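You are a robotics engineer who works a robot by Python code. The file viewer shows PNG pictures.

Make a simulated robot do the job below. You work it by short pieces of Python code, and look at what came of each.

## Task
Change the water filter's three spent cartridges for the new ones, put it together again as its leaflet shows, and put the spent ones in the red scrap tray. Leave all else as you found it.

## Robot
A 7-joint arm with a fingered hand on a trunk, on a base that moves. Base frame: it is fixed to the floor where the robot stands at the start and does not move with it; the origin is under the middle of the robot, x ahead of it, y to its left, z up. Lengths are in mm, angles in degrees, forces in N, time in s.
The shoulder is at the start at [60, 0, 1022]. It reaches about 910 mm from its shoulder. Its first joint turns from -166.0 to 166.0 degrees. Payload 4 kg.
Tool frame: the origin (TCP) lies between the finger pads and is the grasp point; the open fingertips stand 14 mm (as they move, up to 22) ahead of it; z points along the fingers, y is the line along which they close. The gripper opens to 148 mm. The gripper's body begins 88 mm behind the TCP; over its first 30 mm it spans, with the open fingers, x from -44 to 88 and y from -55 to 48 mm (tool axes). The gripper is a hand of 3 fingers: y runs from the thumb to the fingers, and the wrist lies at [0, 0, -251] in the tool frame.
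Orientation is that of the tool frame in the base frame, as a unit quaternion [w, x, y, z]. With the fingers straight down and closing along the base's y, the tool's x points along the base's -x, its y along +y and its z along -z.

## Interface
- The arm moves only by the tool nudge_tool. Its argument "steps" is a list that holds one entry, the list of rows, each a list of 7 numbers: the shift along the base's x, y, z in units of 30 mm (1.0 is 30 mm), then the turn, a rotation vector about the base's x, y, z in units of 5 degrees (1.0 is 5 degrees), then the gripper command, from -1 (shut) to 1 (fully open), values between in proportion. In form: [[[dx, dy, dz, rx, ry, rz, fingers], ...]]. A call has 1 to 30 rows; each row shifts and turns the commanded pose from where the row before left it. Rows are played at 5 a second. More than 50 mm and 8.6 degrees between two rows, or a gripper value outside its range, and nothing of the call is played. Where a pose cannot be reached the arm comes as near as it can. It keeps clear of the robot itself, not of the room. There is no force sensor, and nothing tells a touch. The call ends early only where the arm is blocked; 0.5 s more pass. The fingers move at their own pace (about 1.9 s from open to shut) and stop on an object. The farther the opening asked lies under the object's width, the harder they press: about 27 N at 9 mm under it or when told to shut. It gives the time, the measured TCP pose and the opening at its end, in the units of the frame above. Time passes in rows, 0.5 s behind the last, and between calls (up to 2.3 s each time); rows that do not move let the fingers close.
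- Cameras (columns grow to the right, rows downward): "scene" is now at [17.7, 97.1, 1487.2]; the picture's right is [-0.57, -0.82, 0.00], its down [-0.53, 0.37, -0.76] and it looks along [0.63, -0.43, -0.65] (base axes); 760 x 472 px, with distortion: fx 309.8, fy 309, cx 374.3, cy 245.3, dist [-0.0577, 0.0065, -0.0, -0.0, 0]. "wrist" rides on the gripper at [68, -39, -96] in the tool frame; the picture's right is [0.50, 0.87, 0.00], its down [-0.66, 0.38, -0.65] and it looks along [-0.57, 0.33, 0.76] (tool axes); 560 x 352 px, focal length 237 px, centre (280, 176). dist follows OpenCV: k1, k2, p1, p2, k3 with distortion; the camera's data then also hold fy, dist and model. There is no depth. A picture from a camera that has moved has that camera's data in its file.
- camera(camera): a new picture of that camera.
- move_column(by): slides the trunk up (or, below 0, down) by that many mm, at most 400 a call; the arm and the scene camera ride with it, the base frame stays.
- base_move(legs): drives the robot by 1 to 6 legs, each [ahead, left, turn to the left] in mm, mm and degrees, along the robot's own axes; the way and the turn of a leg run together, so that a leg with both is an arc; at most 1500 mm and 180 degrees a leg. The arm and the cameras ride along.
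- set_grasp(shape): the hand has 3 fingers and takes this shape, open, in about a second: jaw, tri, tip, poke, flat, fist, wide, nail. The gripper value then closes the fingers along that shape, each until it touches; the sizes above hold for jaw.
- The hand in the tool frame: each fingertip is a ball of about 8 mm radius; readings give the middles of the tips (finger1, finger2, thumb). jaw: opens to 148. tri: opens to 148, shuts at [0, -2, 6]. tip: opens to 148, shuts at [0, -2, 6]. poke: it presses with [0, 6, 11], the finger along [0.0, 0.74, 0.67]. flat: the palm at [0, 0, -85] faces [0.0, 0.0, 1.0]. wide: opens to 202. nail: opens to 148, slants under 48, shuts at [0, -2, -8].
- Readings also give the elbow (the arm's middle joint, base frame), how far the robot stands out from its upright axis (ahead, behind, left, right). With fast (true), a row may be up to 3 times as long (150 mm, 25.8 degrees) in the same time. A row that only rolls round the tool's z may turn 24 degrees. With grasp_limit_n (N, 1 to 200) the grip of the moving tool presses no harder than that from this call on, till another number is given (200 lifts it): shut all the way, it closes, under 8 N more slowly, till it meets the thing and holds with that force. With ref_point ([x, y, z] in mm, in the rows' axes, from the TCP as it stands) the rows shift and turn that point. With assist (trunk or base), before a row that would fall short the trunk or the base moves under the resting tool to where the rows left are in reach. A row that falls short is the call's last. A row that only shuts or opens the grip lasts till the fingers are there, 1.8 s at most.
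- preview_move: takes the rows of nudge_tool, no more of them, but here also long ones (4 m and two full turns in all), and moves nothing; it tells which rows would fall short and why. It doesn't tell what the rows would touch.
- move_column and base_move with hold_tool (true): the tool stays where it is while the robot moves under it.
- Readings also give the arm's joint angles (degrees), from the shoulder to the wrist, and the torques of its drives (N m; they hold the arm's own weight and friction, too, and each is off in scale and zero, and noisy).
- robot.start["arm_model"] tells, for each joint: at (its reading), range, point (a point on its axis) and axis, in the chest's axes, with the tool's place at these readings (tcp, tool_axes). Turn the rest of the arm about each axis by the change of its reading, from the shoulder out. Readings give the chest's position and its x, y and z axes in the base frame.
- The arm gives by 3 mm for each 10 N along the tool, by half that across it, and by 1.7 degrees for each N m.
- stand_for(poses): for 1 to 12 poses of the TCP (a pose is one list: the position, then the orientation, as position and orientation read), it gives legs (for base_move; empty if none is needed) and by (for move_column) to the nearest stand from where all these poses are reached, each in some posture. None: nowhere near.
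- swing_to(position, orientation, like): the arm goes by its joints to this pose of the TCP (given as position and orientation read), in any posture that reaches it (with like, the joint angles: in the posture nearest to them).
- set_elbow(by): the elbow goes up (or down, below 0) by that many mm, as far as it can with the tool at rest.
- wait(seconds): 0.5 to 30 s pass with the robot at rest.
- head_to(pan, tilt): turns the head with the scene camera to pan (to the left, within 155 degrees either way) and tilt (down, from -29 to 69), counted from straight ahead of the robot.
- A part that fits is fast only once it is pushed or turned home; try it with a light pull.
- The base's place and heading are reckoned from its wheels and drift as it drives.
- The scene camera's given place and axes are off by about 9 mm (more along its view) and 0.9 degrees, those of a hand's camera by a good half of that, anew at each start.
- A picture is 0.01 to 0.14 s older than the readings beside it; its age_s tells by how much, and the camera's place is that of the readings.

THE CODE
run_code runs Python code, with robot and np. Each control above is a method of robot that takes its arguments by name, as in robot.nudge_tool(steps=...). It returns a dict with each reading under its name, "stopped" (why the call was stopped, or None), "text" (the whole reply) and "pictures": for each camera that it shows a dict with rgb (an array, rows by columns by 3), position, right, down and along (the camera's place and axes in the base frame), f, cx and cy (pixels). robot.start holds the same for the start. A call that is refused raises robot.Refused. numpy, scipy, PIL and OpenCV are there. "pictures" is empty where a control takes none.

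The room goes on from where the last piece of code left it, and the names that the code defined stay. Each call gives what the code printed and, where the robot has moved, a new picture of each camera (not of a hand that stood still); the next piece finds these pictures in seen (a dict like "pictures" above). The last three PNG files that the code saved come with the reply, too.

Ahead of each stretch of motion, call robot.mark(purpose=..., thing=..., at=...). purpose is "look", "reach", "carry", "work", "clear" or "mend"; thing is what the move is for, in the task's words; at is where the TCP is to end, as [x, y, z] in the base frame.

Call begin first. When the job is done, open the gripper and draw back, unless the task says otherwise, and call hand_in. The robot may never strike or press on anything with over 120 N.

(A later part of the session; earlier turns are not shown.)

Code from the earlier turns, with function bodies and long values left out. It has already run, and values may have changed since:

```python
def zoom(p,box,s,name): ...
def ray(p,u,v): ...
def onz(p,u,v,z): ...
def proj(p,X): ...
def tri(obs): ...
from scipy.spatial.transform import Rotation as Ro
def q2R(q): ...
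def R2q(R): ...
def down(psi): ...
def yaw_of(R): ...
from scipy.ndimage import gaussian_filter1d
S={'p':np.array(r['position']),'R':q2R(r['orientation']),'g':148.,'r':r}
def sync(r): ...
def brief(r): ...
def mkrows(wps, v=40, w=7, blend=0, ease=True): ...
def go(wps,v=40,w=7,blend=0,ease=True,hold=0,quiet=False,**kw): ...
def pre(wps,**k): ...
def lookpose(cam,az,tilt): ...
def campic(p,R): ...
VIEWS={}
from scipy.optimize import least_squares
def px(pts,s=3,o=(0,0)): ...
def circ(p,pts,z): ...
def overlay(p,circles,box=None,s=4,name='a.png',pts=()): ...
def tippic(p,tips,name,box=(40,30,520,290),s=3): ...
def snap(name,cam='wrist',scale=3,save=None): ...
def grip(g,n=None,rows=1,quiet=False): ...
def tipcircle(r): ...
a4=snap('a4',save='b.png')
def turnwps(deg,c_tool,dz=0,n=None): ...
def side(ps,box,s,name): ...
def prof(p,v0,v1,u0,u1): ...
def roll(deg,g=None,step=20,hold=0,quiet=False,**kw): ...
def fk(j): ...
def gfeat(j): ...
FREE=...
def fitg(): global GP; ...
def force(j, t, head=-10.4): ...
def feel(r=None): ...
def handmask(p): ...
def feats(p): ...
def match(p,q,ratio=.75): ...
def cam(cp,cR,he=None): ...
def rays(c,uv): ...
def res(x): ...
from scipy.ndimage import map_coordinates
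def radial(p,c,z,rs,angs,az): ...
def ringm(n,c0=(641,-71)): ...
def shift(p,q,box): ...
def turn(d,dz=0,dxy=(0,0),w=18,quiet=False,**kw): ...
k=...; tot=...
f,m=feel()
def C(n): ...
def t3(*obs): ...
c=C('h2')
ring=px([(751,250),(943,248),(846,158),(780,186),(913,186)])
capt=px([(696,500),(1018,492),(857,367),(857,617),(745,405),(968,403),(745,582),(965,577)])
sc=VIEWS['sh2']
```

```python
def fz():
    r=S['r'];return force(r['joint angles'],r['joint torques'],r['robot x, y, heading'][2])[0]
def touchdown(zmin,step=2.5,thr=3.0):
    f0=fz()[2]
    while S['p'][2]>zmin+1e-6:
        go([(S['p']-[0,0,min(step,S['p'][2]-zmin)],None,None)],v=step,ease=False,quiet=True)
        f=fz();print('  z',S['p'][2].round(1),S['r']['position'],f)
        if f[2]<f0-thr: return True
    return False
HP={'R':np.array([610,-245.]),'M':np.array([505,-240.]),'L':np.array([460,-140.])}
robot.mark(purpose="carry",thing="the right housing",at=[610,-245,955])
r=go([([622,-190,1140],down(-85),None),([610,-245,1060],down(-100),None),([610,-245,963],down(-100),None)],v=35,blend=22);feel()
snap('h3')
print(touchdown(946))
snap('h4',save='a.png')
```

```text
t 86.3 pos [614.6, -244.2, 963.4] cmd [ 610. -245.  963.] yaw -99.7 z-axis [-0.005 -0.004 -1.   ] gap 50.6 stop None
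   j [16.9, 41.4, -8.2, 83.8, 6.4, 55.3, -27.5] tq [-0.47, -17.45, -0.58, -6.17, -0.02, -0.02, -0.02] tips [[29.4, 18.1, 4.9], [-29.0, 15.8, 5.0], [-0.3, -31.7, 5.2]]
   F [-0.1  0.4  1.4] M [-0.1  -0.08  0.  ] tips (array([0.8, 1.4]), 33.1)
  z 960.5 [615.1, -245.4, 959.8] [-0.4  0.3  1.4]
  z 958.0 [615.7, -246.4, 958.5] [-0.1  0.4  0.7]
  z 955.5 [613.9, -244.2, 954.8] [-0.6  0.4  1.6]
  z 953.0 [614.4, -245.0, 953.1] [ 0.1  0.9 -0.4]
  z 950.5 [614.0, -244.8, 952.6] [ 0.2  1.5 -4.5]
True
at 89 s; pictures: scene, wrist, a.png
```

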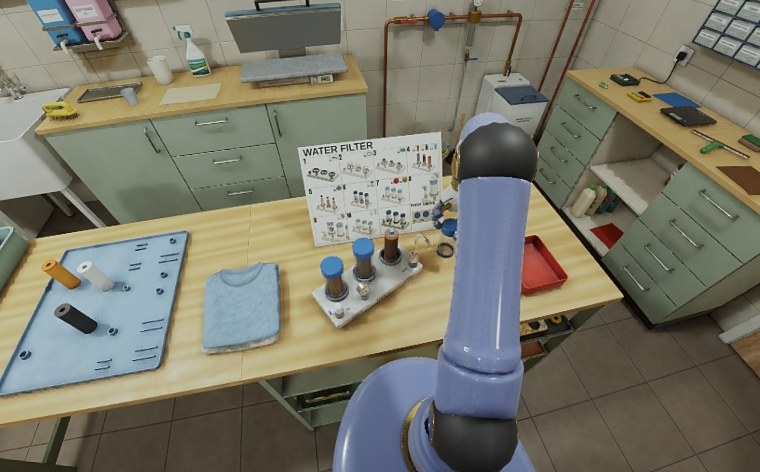

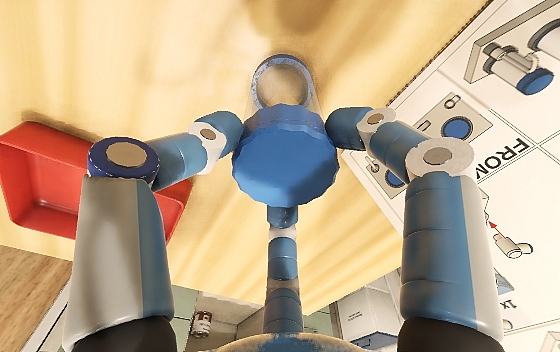

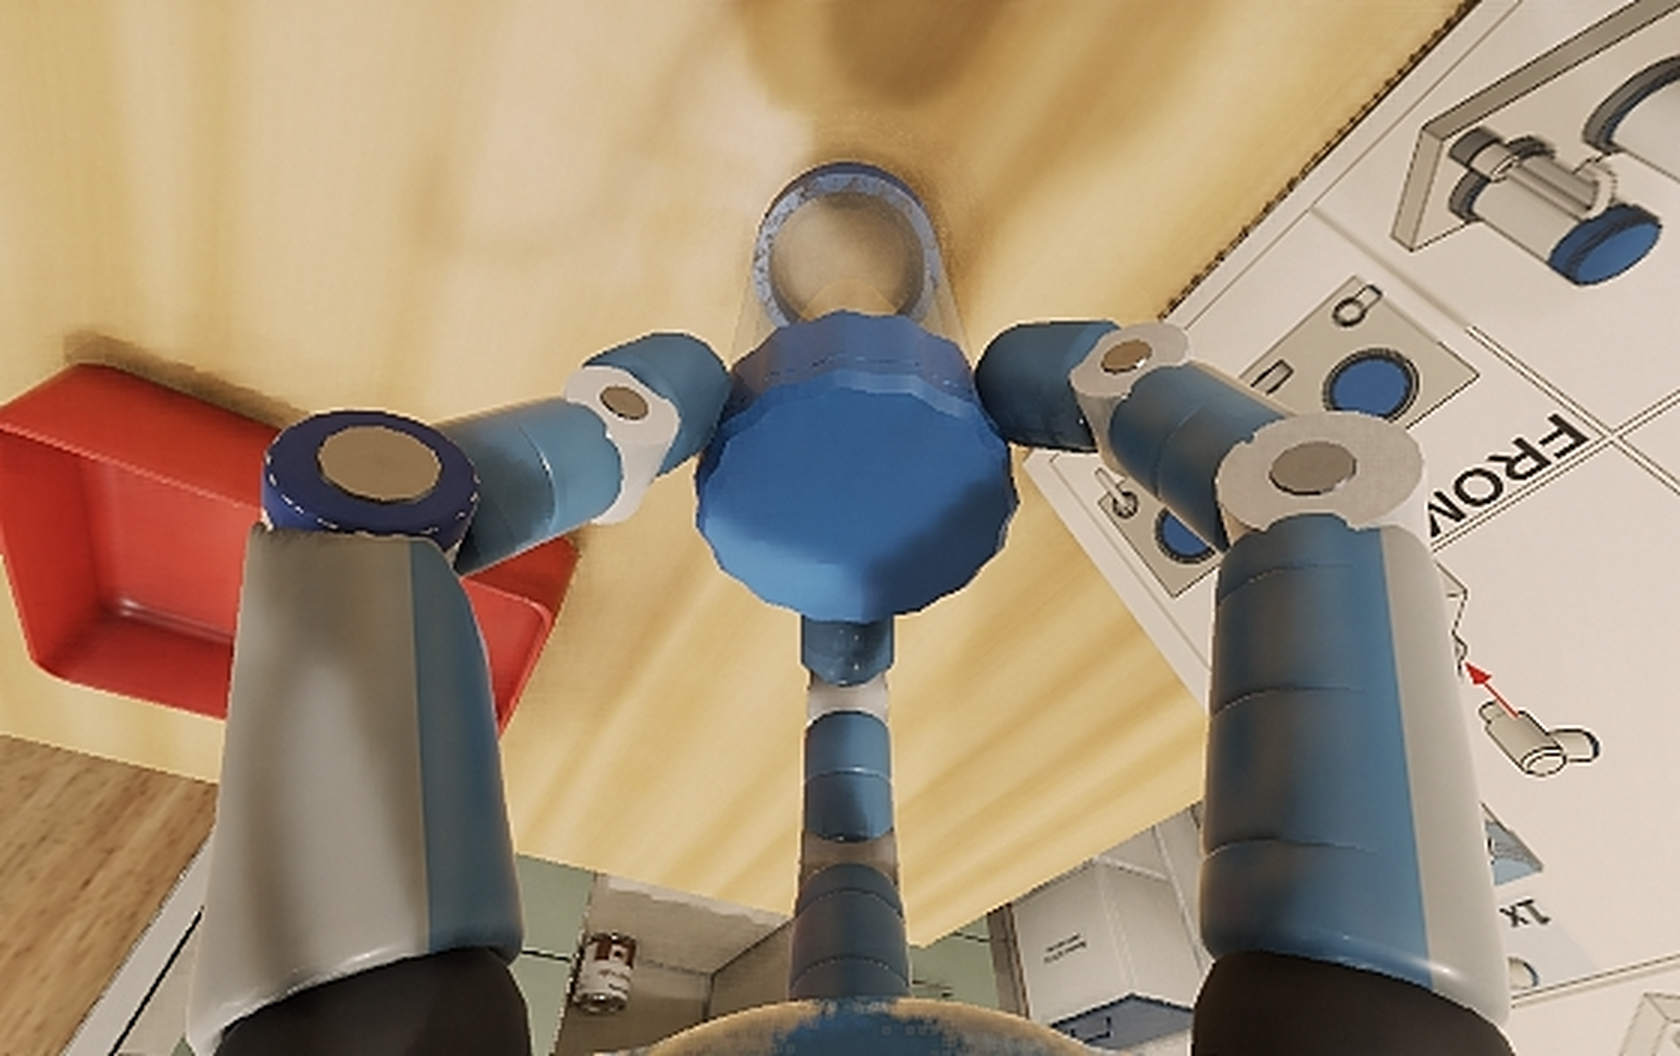

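```python
S['psi']=-100.
def yawpath(pts,psi1,g=None):
    # waypoints with the yaw spread evenly over the way (any size of turn)
    P=[S['p']]+[np.array(p,float) for p in pts];L=np.r_[0,np.cumsum([np.linalg.norm(b-a) for a,b in zip(P,P[1:])])];w=[]
    gs=g if isinstance(g,(list,tuple)) else [g]*len(pts);g0=S['g']
    for k in range(1,len(P)):
        n=max(1,int(abs(psi1-S['psi'])*(L[k]-L[k-1])/L[-1]/60)+1);g1=g0 if gs[k-1] is None else gs[k-1]
        for i in range(1,n+1):
            t=i/n;w.append((P[k-1]+(P[k]-P[k-1])*t,down(S['psi']+(psi1-S['psi'])*(L[k-1]+(L[k]-L[k-1])*t)/L[-1]),g0+(g1-g0)*t))
        g0=g1
    return w
def fly(pts,psi=None,g=None,v=38,w=7.5,blend=20,**kw):
    psi=S['psi'] if psi is None else psi
    if w>8.5: kw['fast']=True
    r=go(yawpath(pts,psi,g),v=v,w=w,blend=blend,**kw);S['psi']=psi;return r
robot.mark(purpose="clear",thing="the right housing",at=[610,-245,1000])
r=grip(72,quiet=True);snap('h5')
robot.mark(purpose="reach",thing="the middle housing",at=[616,22,984])
r=fly([[610,-245,1000],[612,-200,1045],[615,-20,1045],[616.3,22,1022]],psi=-272,g=[72,76,76,76],w=15);feel()
FREE.append((r['joint angles'],r['joint torques']))
snap('m1',save='a.png');zoom(snap('sm1','scene'),(300,190,580,335),4,'b.png')
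```

```text
t 93.7 pos [619.0, 23.2, 1022.8] cmd [ 616.3   22.  1022. ] yaw 88.2 z-axis [-0.001 -0.004 -1.   ] gap 75.7 stop None
   j [-42.4, 30.8, -45.7, 101.9, 25.4, 58.1, 158.3] tq [-0.23, -12.0, -2.07, -5.85, -0.15, 0.09, -0.02] tips [[39.8, 23.2, 5.4], [-39.9, 23.0, 5.9], [-0.1, -46.2, 5.7]]
   F [ 0.6  0.  -0.5] M [-0.09  0.21  0.  ] tips (array([ 0. , -0.1]), 46.1)
at 94 s; pictures: scene, wrist, a.png, b.png
```

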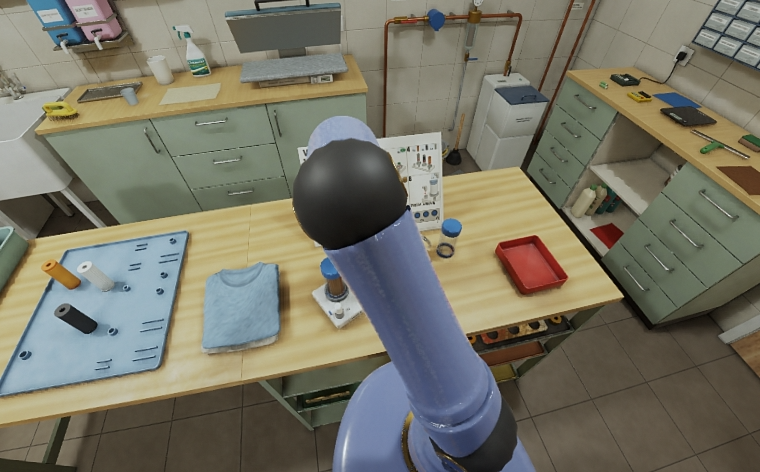

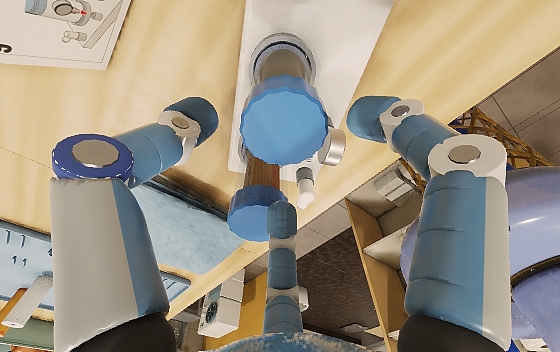

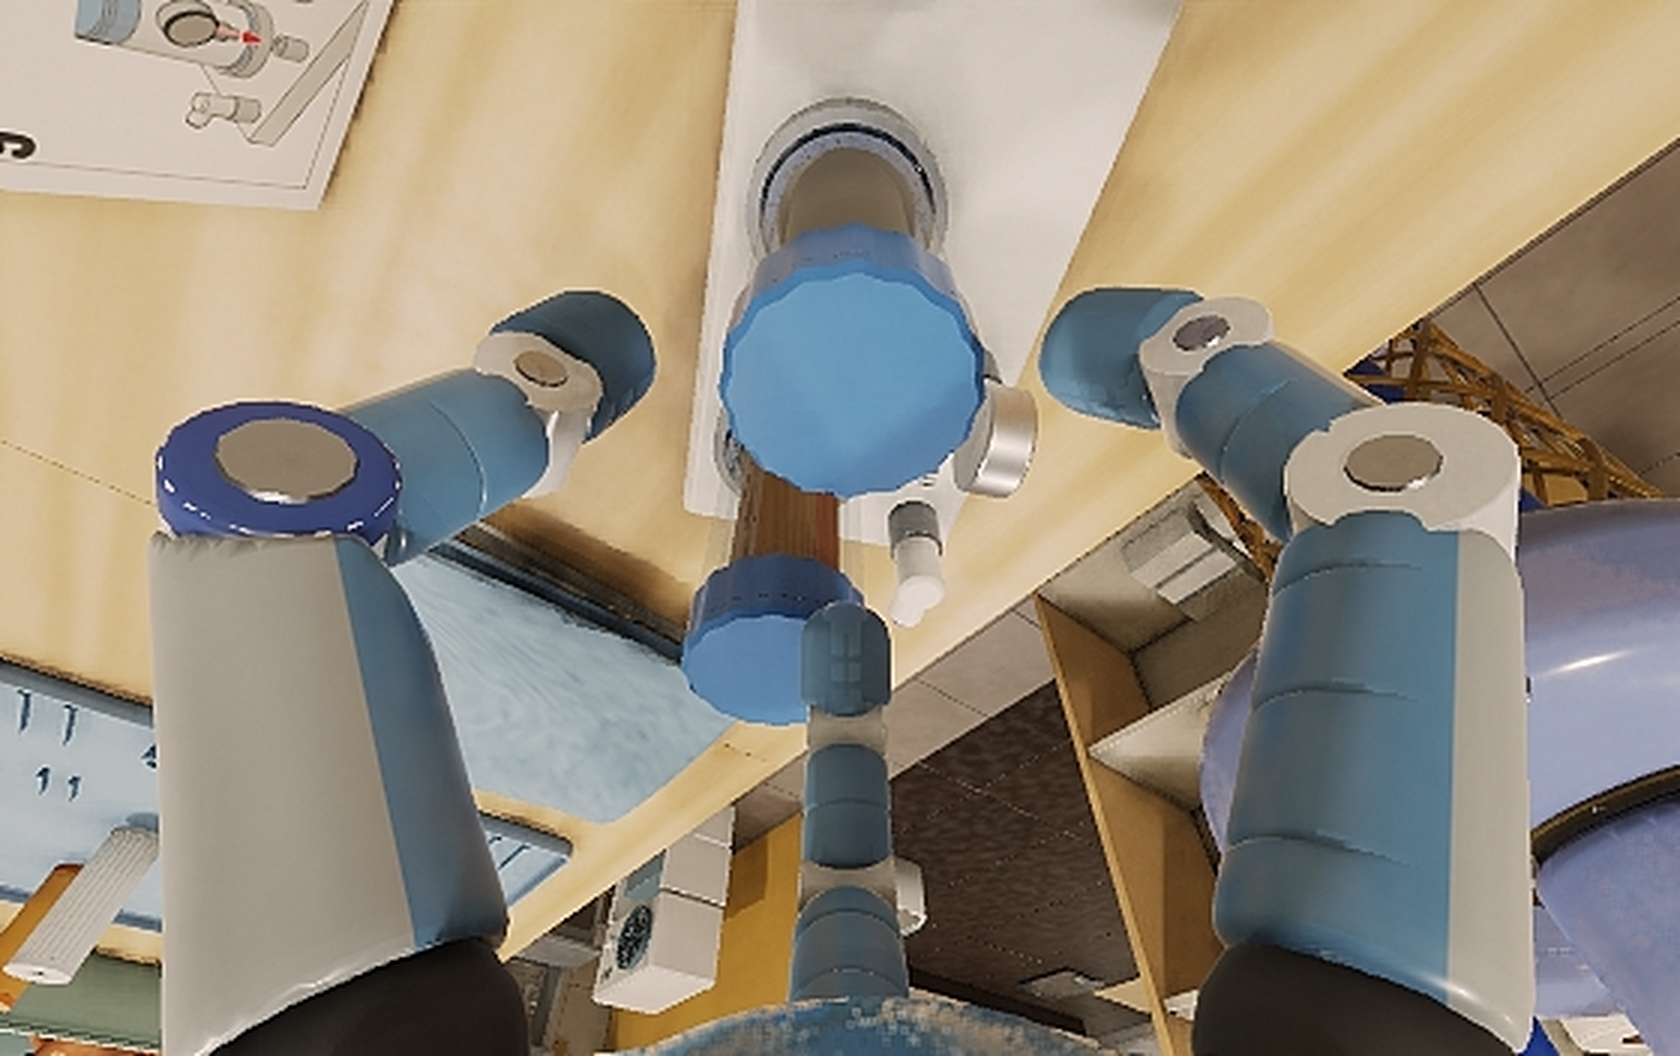

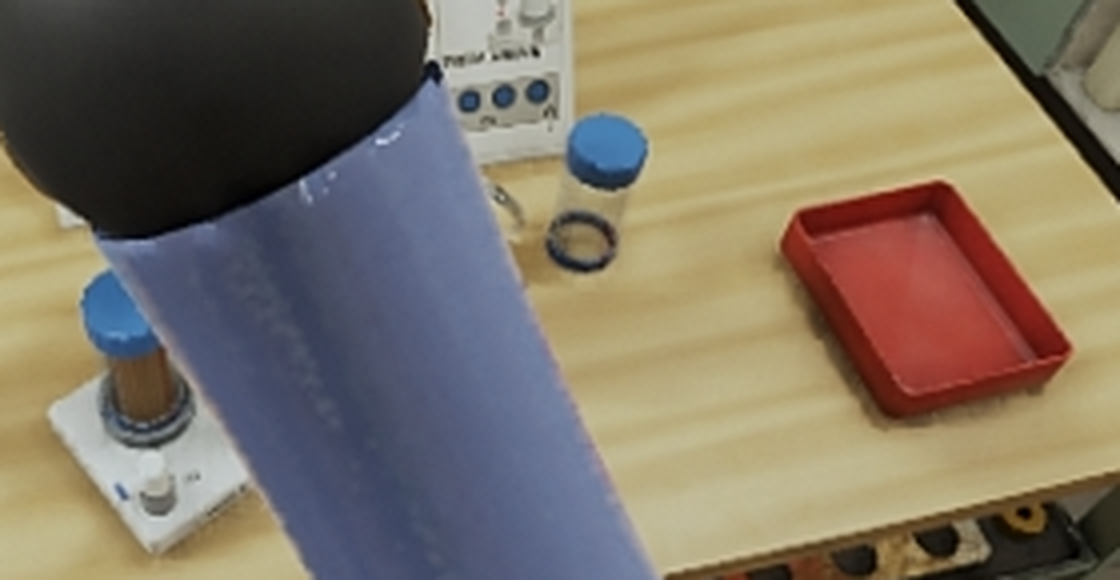

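```python
def edgefit(c,x,y,z,r,a0=-180,a1=180,w=2.5,fixr=False,sign=0,ch=None,n=60,it=2):
    # fit a level circle to the strongest edge near it; angles count from the side that faces the camera
    img=c['rgb'].astype(float)
    for _ in range(it):
        az=np.arctan2(c['position'][1]-y,c['position'][0]-x);an=az+np.radians(np.linspace(a0,a1,n));rs=np.arange(r-w,r+w,.1);Q=[]
        for a in an:
            uv=proj(c,np.stack([x+rs*np.cos(a),y+rs*np.sin(a),np.full(len(rs),z)],1))
            I=np.stack([map_coordinates(img[...,k],[uv[:,1],uv[:,0]],order=1,mode='nearest') for k in range(3)],1)
            G=np.gradient(gaussian_filter1d(I,3,axis=0,mode='nearest'),axis=0)
            g=np.linalg.norm(G,axis=1) if ch is None else G@np.array(ch,float)
            k=np.argmax(g[2:-2])+2;Q.append([x+rs[k]*np.cos(a),y+rs[k]*np.sin(a)])
        Q=np.array(Q);f=lambda q:np.linalg.norm(Q-q[:2],axis=1)-(r if fixr else q[2])
        s_=least_squares(f,[x,y] if fixr else [x,y,r],loss='cauchy',f_scale=.4);x,y=s_.x[:2];r=r if fixr else s_.x[2]
    return np.array([x,y,z,r]).round(2),round(float(np.median(np.abs(s_.fun))),2)
def capfit(n,x,y,z): return edgefit(C(n),x,y,z,27,75,285,w=3,ch=[1,0,-1])
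def colfit(n,x,y,z=863,a=95): return edgefit(C(n),x,y,z,34,-a,a,w=2.5,ch=[1,1,1])
for n,z in [('a2',988),('a3',988),('a9',988.7),('a14',990.2),('a18',991.9),('a23',994)]:
    print(n,round(yaw_of(VIEWS[n]['cR'])),capfit(n,640.6,-71,z),colfit(n,640.6,-71))
print('M',capfit('m1',616,23,988),colfit('m1',616,23))
print('L',circ(C('m1'),px([(681,665),(780,724),(745,613),(705,632),(705,700)]),988))
```

```text
a2 -13 (array([636.89, -72.24, 988.  ,  27.32]), 0.26) (array([639.19, -71.49, 863.  ,  33.97]), 0.22)
a3 -13 (array([638.05, -71.49, 988.  ,  27.33]), 0.25) (array([640.17, -70.61, 863.  ,  34.37]), 0.21)
a9 -133 (array([639.69, -70.12, 988.7 ,  27.02]), 0.29) (array([639.59, -73.04, 863.  ,  34.51]), 0.28)
a14 167 (array([641.94, -71.17, 990.2 ,  27.1 ]), 0.25) (array([640.02, -72.02, 863.  ,  34.4 ]), 0.28)
a18 107 (array([641.05, -72.58, 991.9 ,  27.07]), 0.29) (array([638.1 , -70.33, 863.  ,  34.53]), 0.24)
a23 77 (array([640.65, -72.22, 994.  ,  27.05]), 0.27) (array([639.37, -69.95, 863.  ,  34.43]), 0.25)
M (array([616.25,  19.67, 988.  ,  27.63]), 0.26) (array([615.02,  21.13, 863.  ,  34.01]), 0.17)
L (array([590.8, 113.2,  26.7]), np.float64(0.8))
at 94 s; pictures: none, as the robot has not moved
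```

```python
SOCK={'R':np.array([640.6,-71.3]),'M':np.array([616.2,20.4]),'L':np.array([591.8,112.1])}
def spin(d,dz=0,dxy=(0,0),w=21,g=None,quiet=False,**kw):
    n=max(1,int(np.ceil(abs(d)/w)));wt=np.ones(n+(1 if n>2 else 0))
    if n>2: wt[0]=wt[-1]=.5
    wt/=wt.sum();g=S['g'] if g is None else g
    rows=[[float(x) for x in (dxy[0]/30*t,dxy[1]/30*t,dz/30*t,0,0,d/5*t,g/74-1)] for t in wt]
    if dz or any(dxy): kw['fast']=True
    r=robot.nudge_tool(steps=[rows],**kw)
    if r['stopped']: print(r['text']);sync(r);S['psi']+=d;raise RuntimeError('stopped')
    S.update(p=S['p']+[dxy[0],dxy[1],dz],R=Ro.from_euler('z',d,degrees=True)*S['R'],r=r,g=g);S['psi']+=d
    if not quiet: brief(r)
    return r
r=go([([*SOCK['M'],984.5],None,70)],v=15)
snap('m2')
r=grip(0,27);feel()
robot.mark(purpose="work",thing="the middle housing",at=[616,20,987])
r=spin(30,-1.2,w=6);feel();snap('m3')
print(r['text'])
```

```text
t 94.9 pos [620.3, 21.5, 984.5] cmd [616.2  20.4 984.5] yaw 88.4 z-axis [-0.001 -0.004 -1.   ] gap 70.6 stop None
   j [-40.2, 34.2, -43.2, 104.0, 28.5, 53.2, 155.5] tq [0.23, -12.55, -2.04, -5.02, 0.05, -0.08, -0.04] tips [[37.4, 20.9, 5.5], [-37.0, 21.4, 6.1], [-0.1, -42.4, 5.9]]
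t 96.5 pos [620.3, 21.7, 984.1] cmd [616.2  20.4 984.5] yaw 88.4 z-axis [-0.001 -0.004 -1.   ] gap 51.1 stop None
   j [-40.2, 34.2, -43.2, 104.1, 28.6, 53.1, 155.4] tq [-0.2, -13.46, -2.56, -5.77, -0.13, -0.16, 0.03] tips [[29.6, 17.0, 6.2], [-27.6, 16.1, 4.8], [-0.3, -32.4, 5.0]]
   F [ 0.5 -0.2  0.4] M [-0.13  0.   -0.05] tips (array([1.3, 0.4]), 32.8)
t 98.1 pos [619.0, 22.1, 984.2] cmd [616.2  20.4 983.3] yaw 118.2 z-axis [ 0.002 -0.001 -1.   ] gap 51.2 stop None
   j [-35.3, 32.0, -36.2, 104.1, 23.5, 51.4, 129.7] tq [-0.85, -13.77, -1.96, -6.33, 0.07, -0.94, -0.08] tips [[29.3, 16.1, 4.9], [-27.6, 16.1, 4.8], [-0.3, -32.4, 5.0]]
   F [ 2.4  0.1 -1.1] M [-0.19 -0.33  0.06] tips (array([0.8, 0.2]), 32.6)
time: 98.1
position: [619.0, 22.1, 984.2]
orientation: [0.0, 0.858, -0.514, 0.001]
finger_gap: 51.2
shape: jaw
fingertips: [[29.3, 16.1, 4.9], [-27.6, 16.1, 4.8], [-0.3, -32.4, 5.0]]
joint angles: [-35.3, 32.0, -36.2, 104.1, 23.5, 51.4, 129.7]
joint torques: [-0.85, -13.77, -1.96, -6.33, 0.07, -0.94, -0.08]
elbow: [358.4, 112.9, 1410.2]
joints allow a turn about the tool's z of: [70.0, -360.0]
trunk travel left (down, up): [-574.0, 16.0]
robot x, y, heading: [105.8, 57.6, -10.3]
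stands out: [613.0, 353.0, 323.0, 295.0]
chest position: [106.8, 56.5, 1139.1]
chest axes: [[0.9833, -0.1817, 0.0003], [0.1817, 0.9833, -0.0002], [-0.0003, 0.0003, 1.0]]
head pan, tilt: [-12.1, 49.9]
at 98 s; pictures: scene, wrist
```

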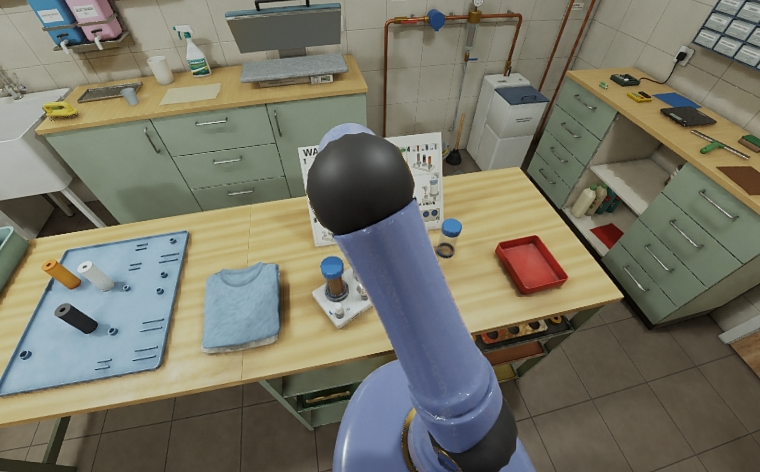

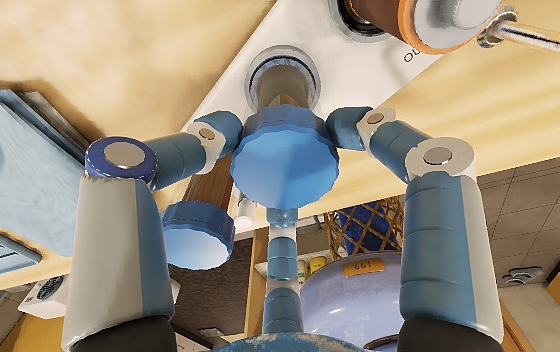

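```python
r=spin(338,3.4);feel()
def restroke(d,dz):
    grip(66,quiet=True);spin(-d,0,w=23.5,quiet=True);grip(0,27,quiet=True);r=spin(d,dz);feel();return r
restroke(366,2.5)
snap('m4');ringm('m4',SOCK['M'])
grip(66,quiet=True);spin(-366,0,w=23.5,quiet=True);grip(0,27,quiet=True);r=spin(366,4.5);f,m=feel()
snap('m5',save='a.png')
```

```text
t 102.2 pos [618.7, 21.0, 986.9] cmd [616.2  20.4 986.7] yaw 96.3 z-axis [ 0.001  0.001 -1.   ] gap 51.4 stop None
   j [24.4, 33.4, 41.6, 103.9, -27.1, 53.0, -167.6] tq [0.81, -14.42, 1.47, -5.97, -0.56, 0.28, -0.02] tips [[28.7, 17.3, 4.9], [-27.6, 16.1, 4.8], [-0.3, -32.4, 5.0]]
   F [-0.6 -2.   2.2] M [-0.15 -0.11  0.01] tips (array([0.9, 0.2]), 32.6)
t 112.8 pos [619.7, 18.5, 986.8] cmd [616.2  20.4 989.2] yaw 96.3 z-axis [ 0.  0. -1.] gap 52.0 stop None
   j [25.4, 33.7, 43.0, 103.8, -28.2, 53.7, -166.7] tq [-1.3, -12.47, 2.08, -3.86, 0.39, 0.64, -0.07] tips [[28.1, 15.5, 5.5], [-29.0, 16.8, 5.0], [-0.1, -31.8, 5.7]]
   F [-2.9  1.4 -1.4] M [-0.04  0.04  0.05] tips (array([-0.8,  0.7]), 32.5)
m4 outer 31.4  ring from 7.70 to 11.40 tcp [619.7  18.5 986.8] [616.2  20.4 989.2]
t 123.7 pos [618.8, 21.9, 993.1] cmd [616.2  20.4 993.7] yaw 96.3 z-axis [ 0.003  0.    -1.   ] gap 52.0 stop None
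   j [26.1, 33.4, 44.0, 103.6, -27.9, 54.4, -166.8] tq [-0.62, -12.59, 1.79, -5.95, -0.07, -0.04, 0.04] tips [[28.6, 17.3, 3.5], [-28.3, 15.5, 4.8], [0.4, -32.4, 4.6]]
   F [ 1.5  0.  -1. ] M [-0.06  0.25 -0.06] tips (array([0.7, 0.3]), 32.7)
at 124 s; pictures: scene, wrist, a.png
```

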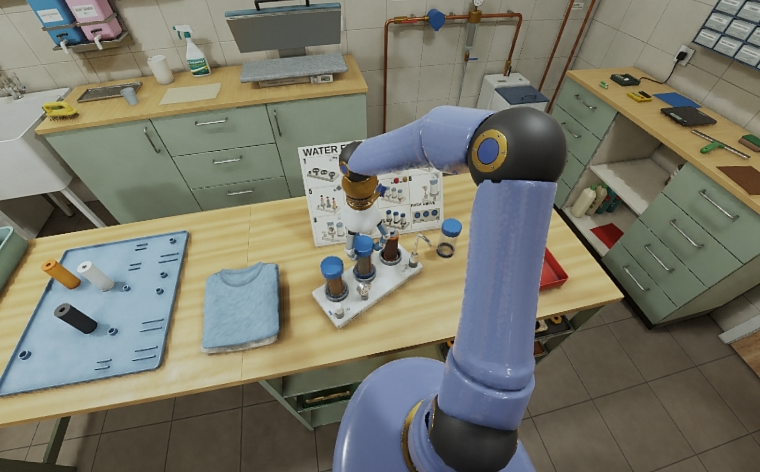

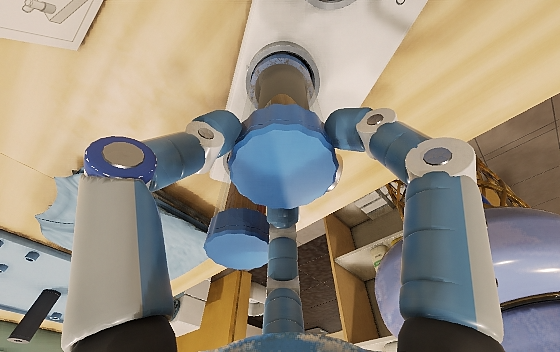

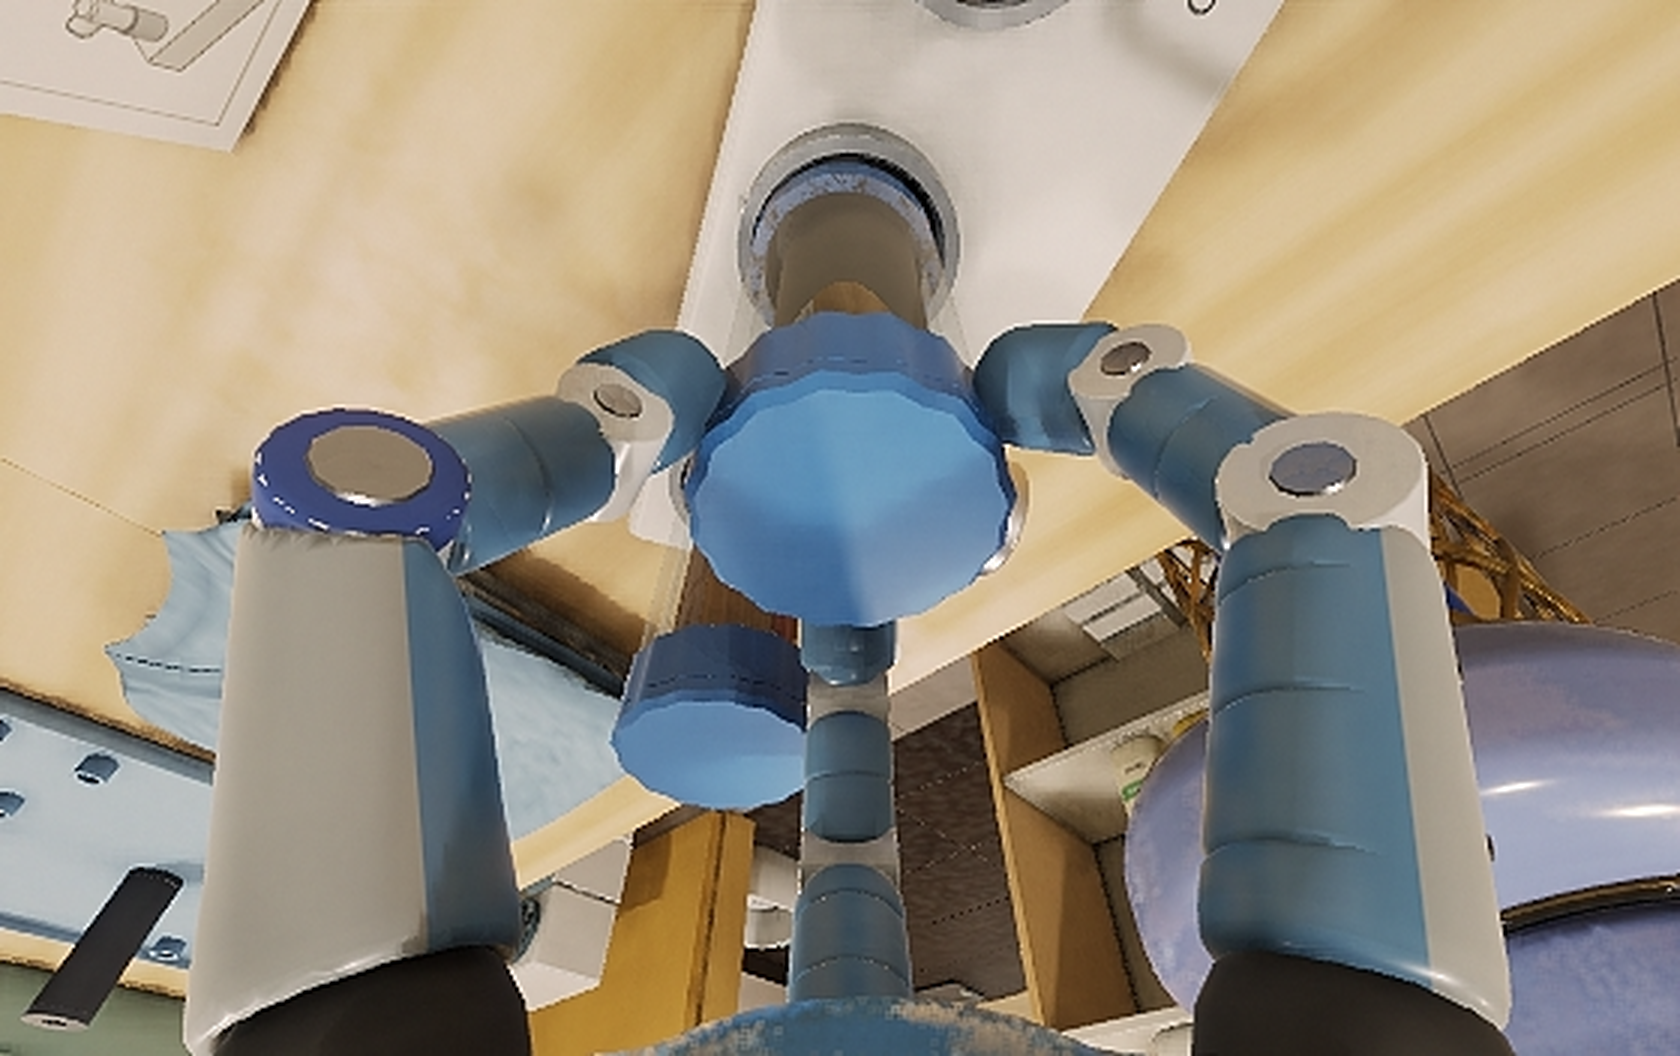

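```python
def liftoff(k,zc=1140):
    go([(S['p']+[0,0,4],None,None)],v=2,ease=False,quiet=True);f,m=feel()
    if f[2]>5: raise RuntimeError('still held')
robot.mark(purpose="carry",thing="the middle housing",at=[505,-240,952])
liftoff('M')
r=go([([*SOCK['M'],1125],None,None)],v=22);feel();snap('m6')
r=fly([[610,0,1142],[520,-200,1140],[505,-240,1080],[505,-240,962]],psi=-70,w=13);feel()
r=go([([505,-240,951.8],None,None)],v=4);feel();snap('m7',save='a.png')
```

```text
F [ 0.4 -0.2  0.3] M [0.04 0.1  0.  ] tips (array([0.7, 0.3]), 32.7)
t 126.3 pos [617.4, 20.0, 1124.3] cmd [ 616.2   20.4 1125. ] yaw 95.8 z-axis [ 0.003  0.003 -1.   ] gap 52.0 stop None
   j [32.4, 24.8, 52.8, 92.3, -20.3, 73.0, -172.6] tq [-0.85, -10.94, 1.66, -6.75, -0.19, 0.07, 0.04] tips [[28.7, 16.4, 4.8], [-26.1, 15.5, 5.1], [0.5, -33.4, 4.2]]
   F [1.4 0.1 0.5] M [-0.17  0.31 -0.06] tips (array([ 1.6, -1.1]), 32.3)
t 129.9 pos [507.6, -238.3, 960.8] cmd [ 505. -240.  962.] yaw -70.3 z-axis [ 0.001  0.002 -1.   ] gap 52.2 stop None
   j [39.8, 29.0, 13.2, 107.0, -9.0, 45.0, -52.1] tq [-0.57, -13.56, 0.51, -5.68, -0.18, 0.14, 0.03] tips [[28.7, 16.4, 4.8], [-27.9, 15.8, 5.3], [0.5, -33.4, 4.2]]
   F [0.2 0.1 0.5] M [-0.15  0.23 -0.04] tips (array([ 0.6, -0.6]), 32.8)
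t 131.2 pos [509.3, -238.7, 950.2] cmd [ 505.  -240.   951.8] yaw -70.0 z-axis [-0.     0.003 -1.   ] gap 52.4 stop None
   j [39.5, 30.5, 12.9, 107.1, -9.4, 43.6, -51.9] tq [-0.72, -13.75, 0.59, -5.4, 0.04, -0.05, 0.0] tips [[28.7, 16.4, 4.8], [-27.9, 15.8, 5.3], [0.5, -33.4, 4.2]]
   F [ 0.3  0.3 -0.3] M [-0.05 -0.03 -0.02] tips (array([ 0.6, -0.6]), 32.8)
at 131 s; pictures: scene, wrist, a.png
```

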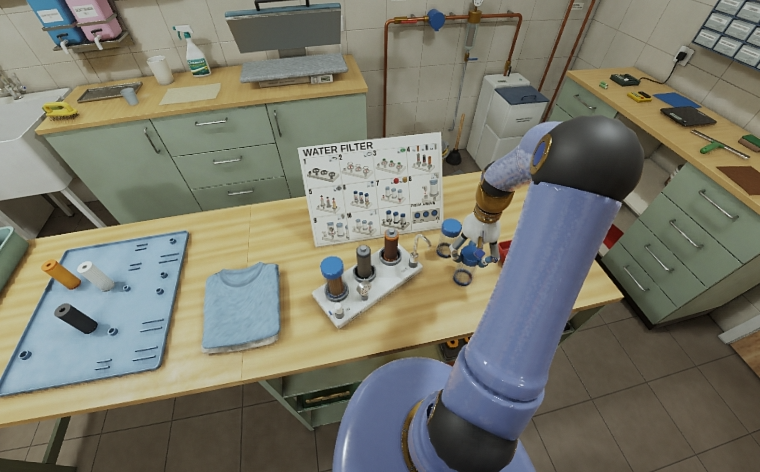

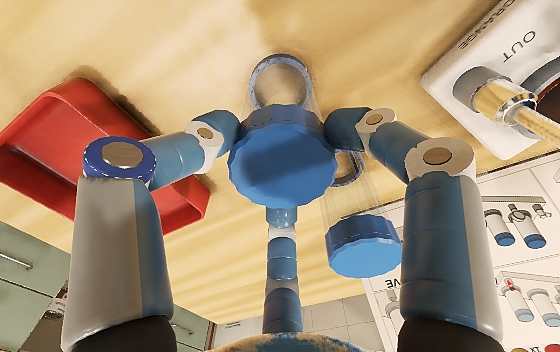

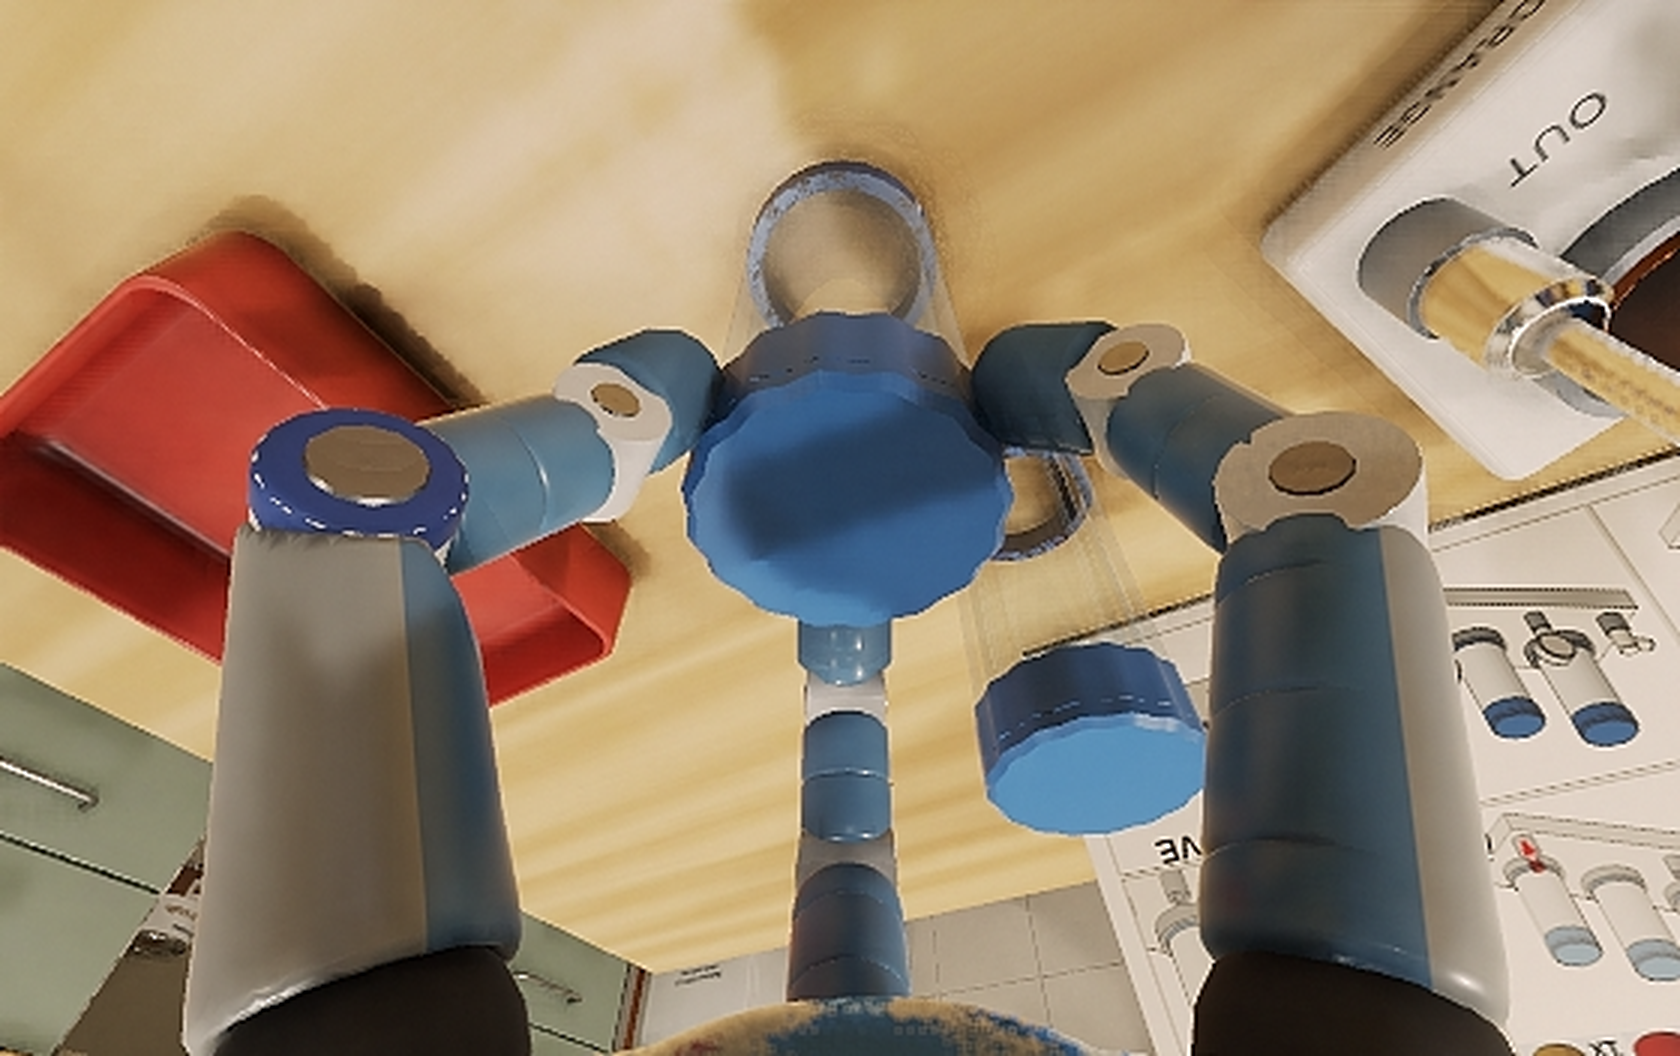

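```python
print(touchdown(948.8,step=1.5,thr=1.5))
robot.mark(purpose="clear",thing="the middle housing",at=[505,-240,1000])
r=grip(72,quiet=True);snap('m8');HZ={'R':953.,'M':S['p'][2]+1}
robot.mark(purpose="reach",thing="the left housing",at=[592,112,984])
r=fly([[505,-240,1000],[515,-195,1045],[585,70,1045],[*SOCK['L'],1022]],psi=-260,g=[72,76,76,76],w=15);feel()
FREE.append((r['joint angles'],r['joint torques']))
snap('l1',save='a.png');print('L',capfit('l1',*SOCK['L'],988),colfit('l1',*SOCK['L']))
```

```text
z 950.3 [509.0, -238.7, 949.9] [-0.3  0.3 -3.4]
True
t 136.5 pos [597.2, 111.7, 1021.3] cmd [ 591.8  112.1 1022. ] yaw 99.7 z-axis [-0.004 -0.002 -1.   ] gap 74.9 stop None
   j [-31.0, 22.3, -14.5, 105.4, 6.8, 53.5, 173.3] tq [-0.26, -12.84, -0.33, -5.67, 0.0, -0.09, -0.03] tips [[39.8, 22.8, 6.1], [-38.4, 23.3, 6.2], [-0.5, -46.4, 5.8]]
   F [-0.6  0.3  0.2] M [ 0.01 -0.26  0.01] tips (array([ 0.5, -0.7]), 45.7)
L (array([587.52, 112.69, 988.  ,  27.73]), 0.27) (array([591.14, 112.22, 863.  ,  32.09]), 0.73)
at 137 s; pictures: scene, wrist, a.png
```

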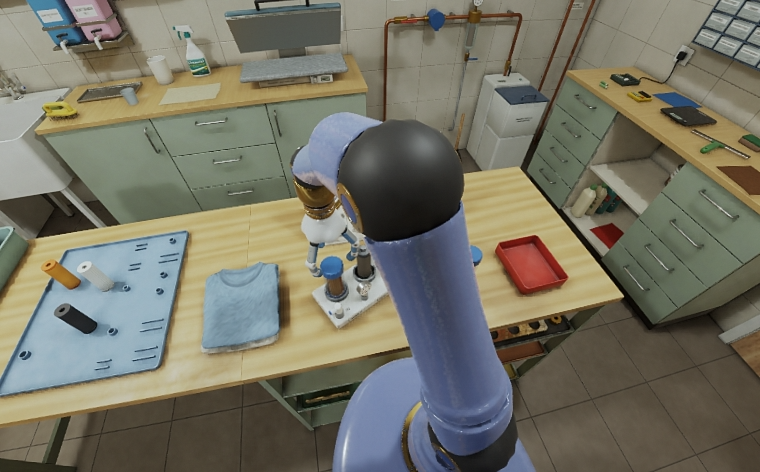

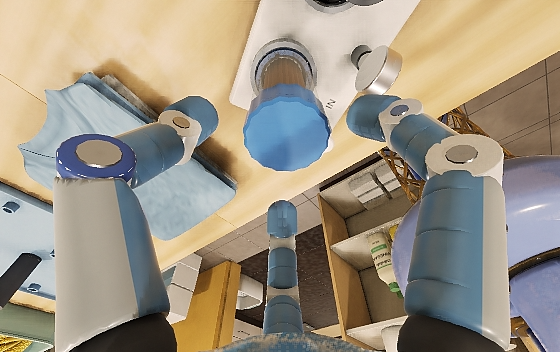

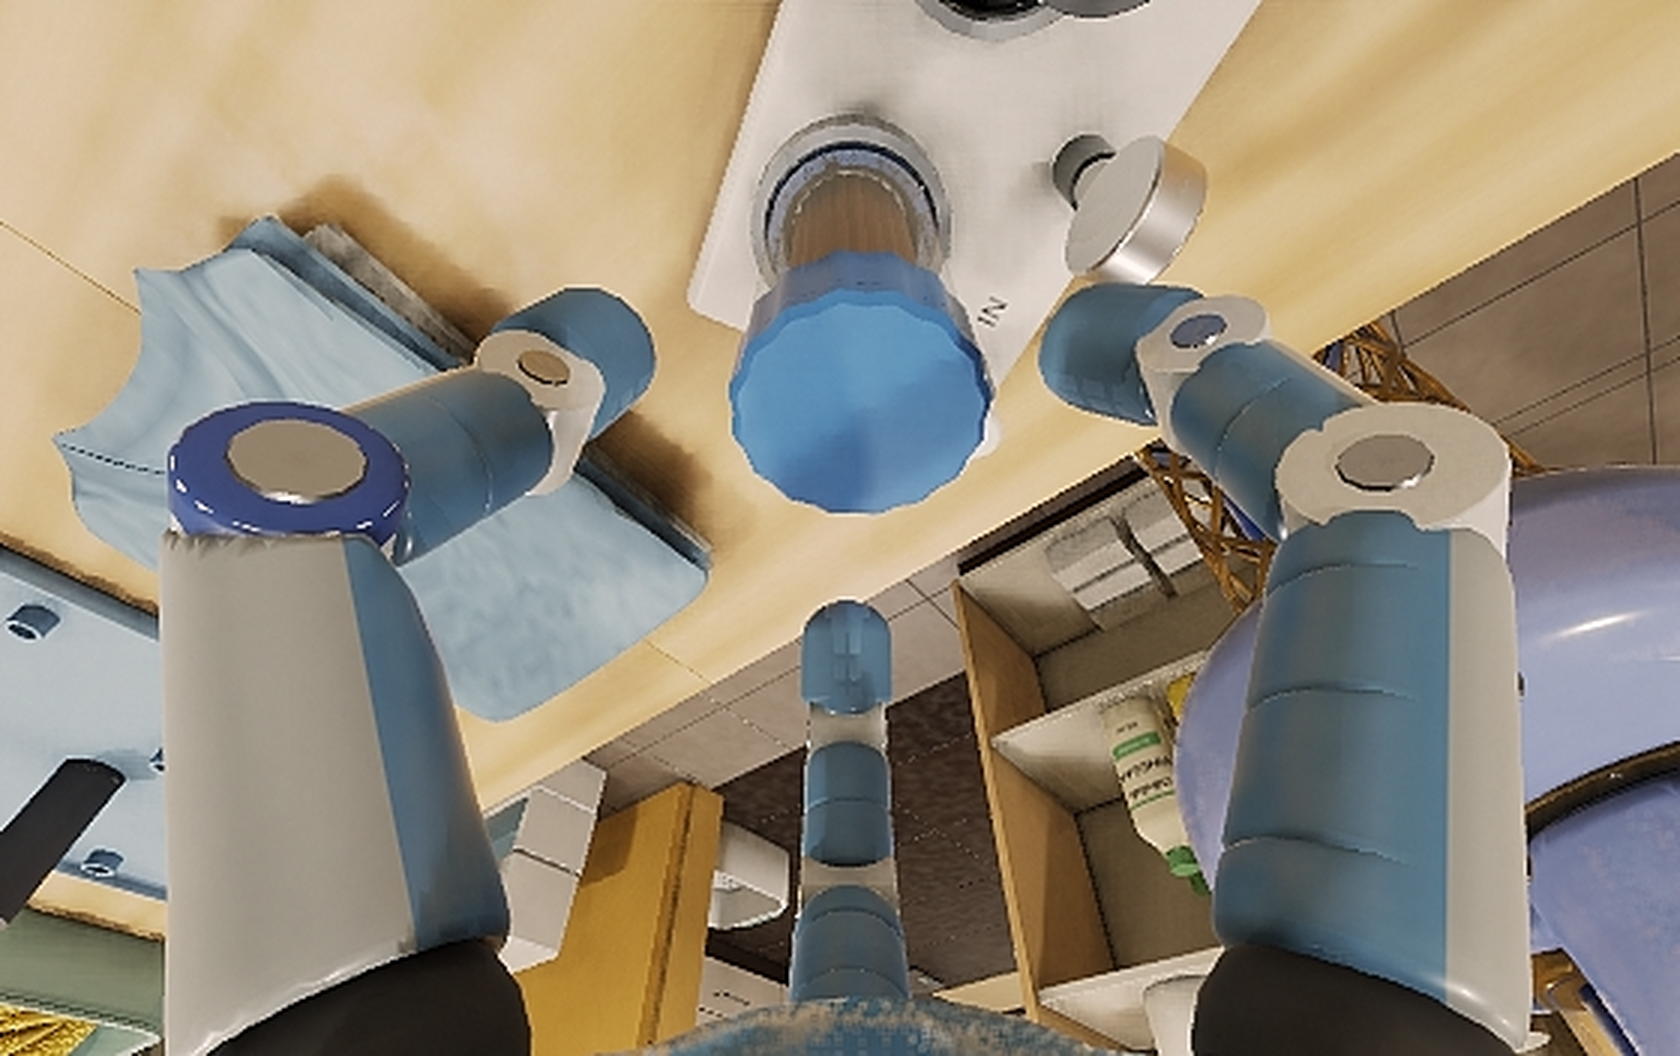

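```python
r=fly([[587.2,113.3,984.8]],psi=-257,g=72,v=15,blend=0)
snap('l2');print('L',capfit('l2',587.2,113.3,988),colfit('l2',587.2,113.3))
```

```text
t 137.8 pos [591.1, 113.3, 982.4] cmd [587.2 113.3 984.8] yaw 102.8 z-axis [ 0.    -0.003 -1.   ] gap 71.9 stop None
   j [-33.8, 25.3, -17.4, 109.3, 9.7, 47.0, 168.2] tq [-0.26, -13.21, -0.73, -5.21, -0.18, -0.08, 0.04] tips [[38.4, 22.2, 7.8], [-39.3, 22.3, 5.8], [0.5, -45.3, 6.5]]
L (array([588.38, 113.26, 988.  ,  28.04]), 0.25) (array([587.58, 114.35, 863.  ,  34.62]), 0.23)
at 138 s; pictures: scene, wrist
```

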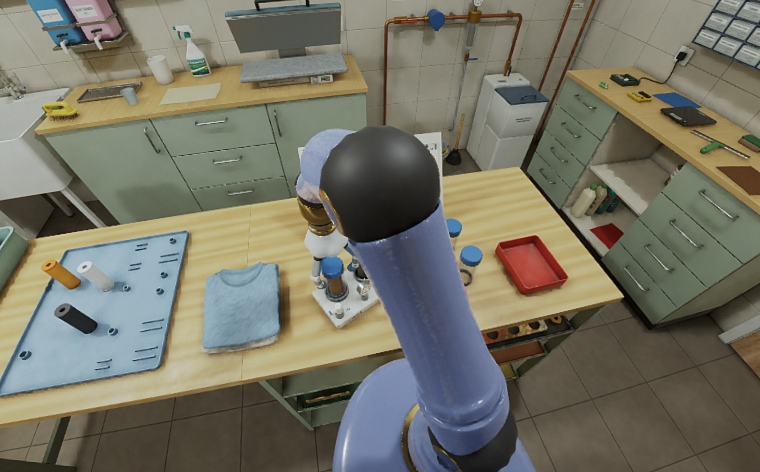

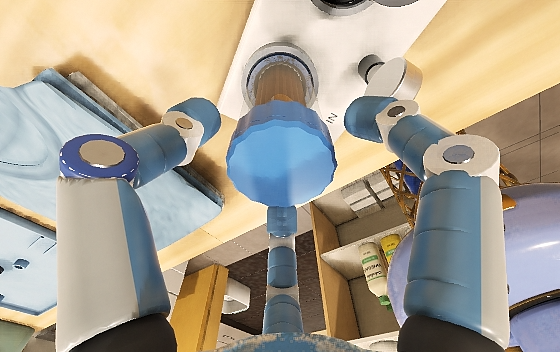

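```python
r=go([([589.3,112.5,987],None,66)],v=5,ease=False,quiet=True)
r=grip(0,27);feel()
robot.mark(purpose="work",thing="the left housing",at=[592,113,994])
r=spin(24,-1.0,w=6);f,m=feel();snap('l3');print(r['text'])
```

```text
t 139.6 pos [593.4, 112.8, 984.7] cmd [589.3 112.5 987. ] yaw 102.8 z-axis [ 0.001 -0.006 -1.   ] gap 50.4 stop None
   j [-33.7, 25.3, -17.4, 108.9, 9.7, 47.3, 168.1] tq [-0.67, -12.88, -0.56, -5.39, 0.14, 0.18, -0.03] tips [[29.9, 16.3, 6.1], [-28.0, 16.1, 4.9], [-0.8, -33.6, 5.9]]
   F [-0.9  0.5  0.5] M [ 0.09 -0.07  0.01] tips (array([ 1. , -0.3]), 33.3)
t 140.9 pos [593.4, 112.4, 984.5] cmd [589.3 112.5 986. ] yaw 126.4 z-axis [ 0.004 -0.002 -1.   ] gap 50.4 stop None
   j [-29.4, 24.7, -12.4, 109.1, 7.0, 46.7, 146.4] tq [-0.63, -13.68, -0.1, -5.14, 0.03, 0.27, -0.13] tips [[28.3, 16.6, 4.6], [-28.0, 16.1, 4.9], [-0.8, -33.6, 5.9]]
   F [-2.3  0.5  1.8] M [ 0.07 -0.28  0.11] tips (array([ 0.3, -0.7]), 32.9)
time: 140.9
position: [593.4, 112.4, 984.5]
orientation: [0.0, 0.893, -0.451, 0.002]
finger_gap: 50.4
shape: jaw
fingertips: [[28.3, 16.6, 4.6], [-28.0, 16.1, 4.9], [-0.8, -33.6, 5.9]]
joint angles: [-29.4, 24.7, -12.4, 109.1, 7.0, 46.7, 146.4]
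joint torques: [-0.63, -13.68, -0.1, -5.14, 0.03, 0.27, -0.13]
elbow: [332.0, 93.2, 1432.2]
joints allow a turn about the tool's z of: [70.0, -360.0]
trunk travel left (down, up): [-574.0, 16.0]
robot x, y, heading: [105.8, 57.6, -10.3]
stands out: [575.0, 353.0, 323.0, 295.0]
chest position: [107.0, 57.1, 1139.5]
chest axes: [[0.9833, -0.1818, -0.0004], [0.1818, 0.9833, -0.0002], [0.0004, 0.0001, 1.0]]
head pan, tilt: [-12.1, 49.9]
at 141 s; pictures: scene, wrist
```

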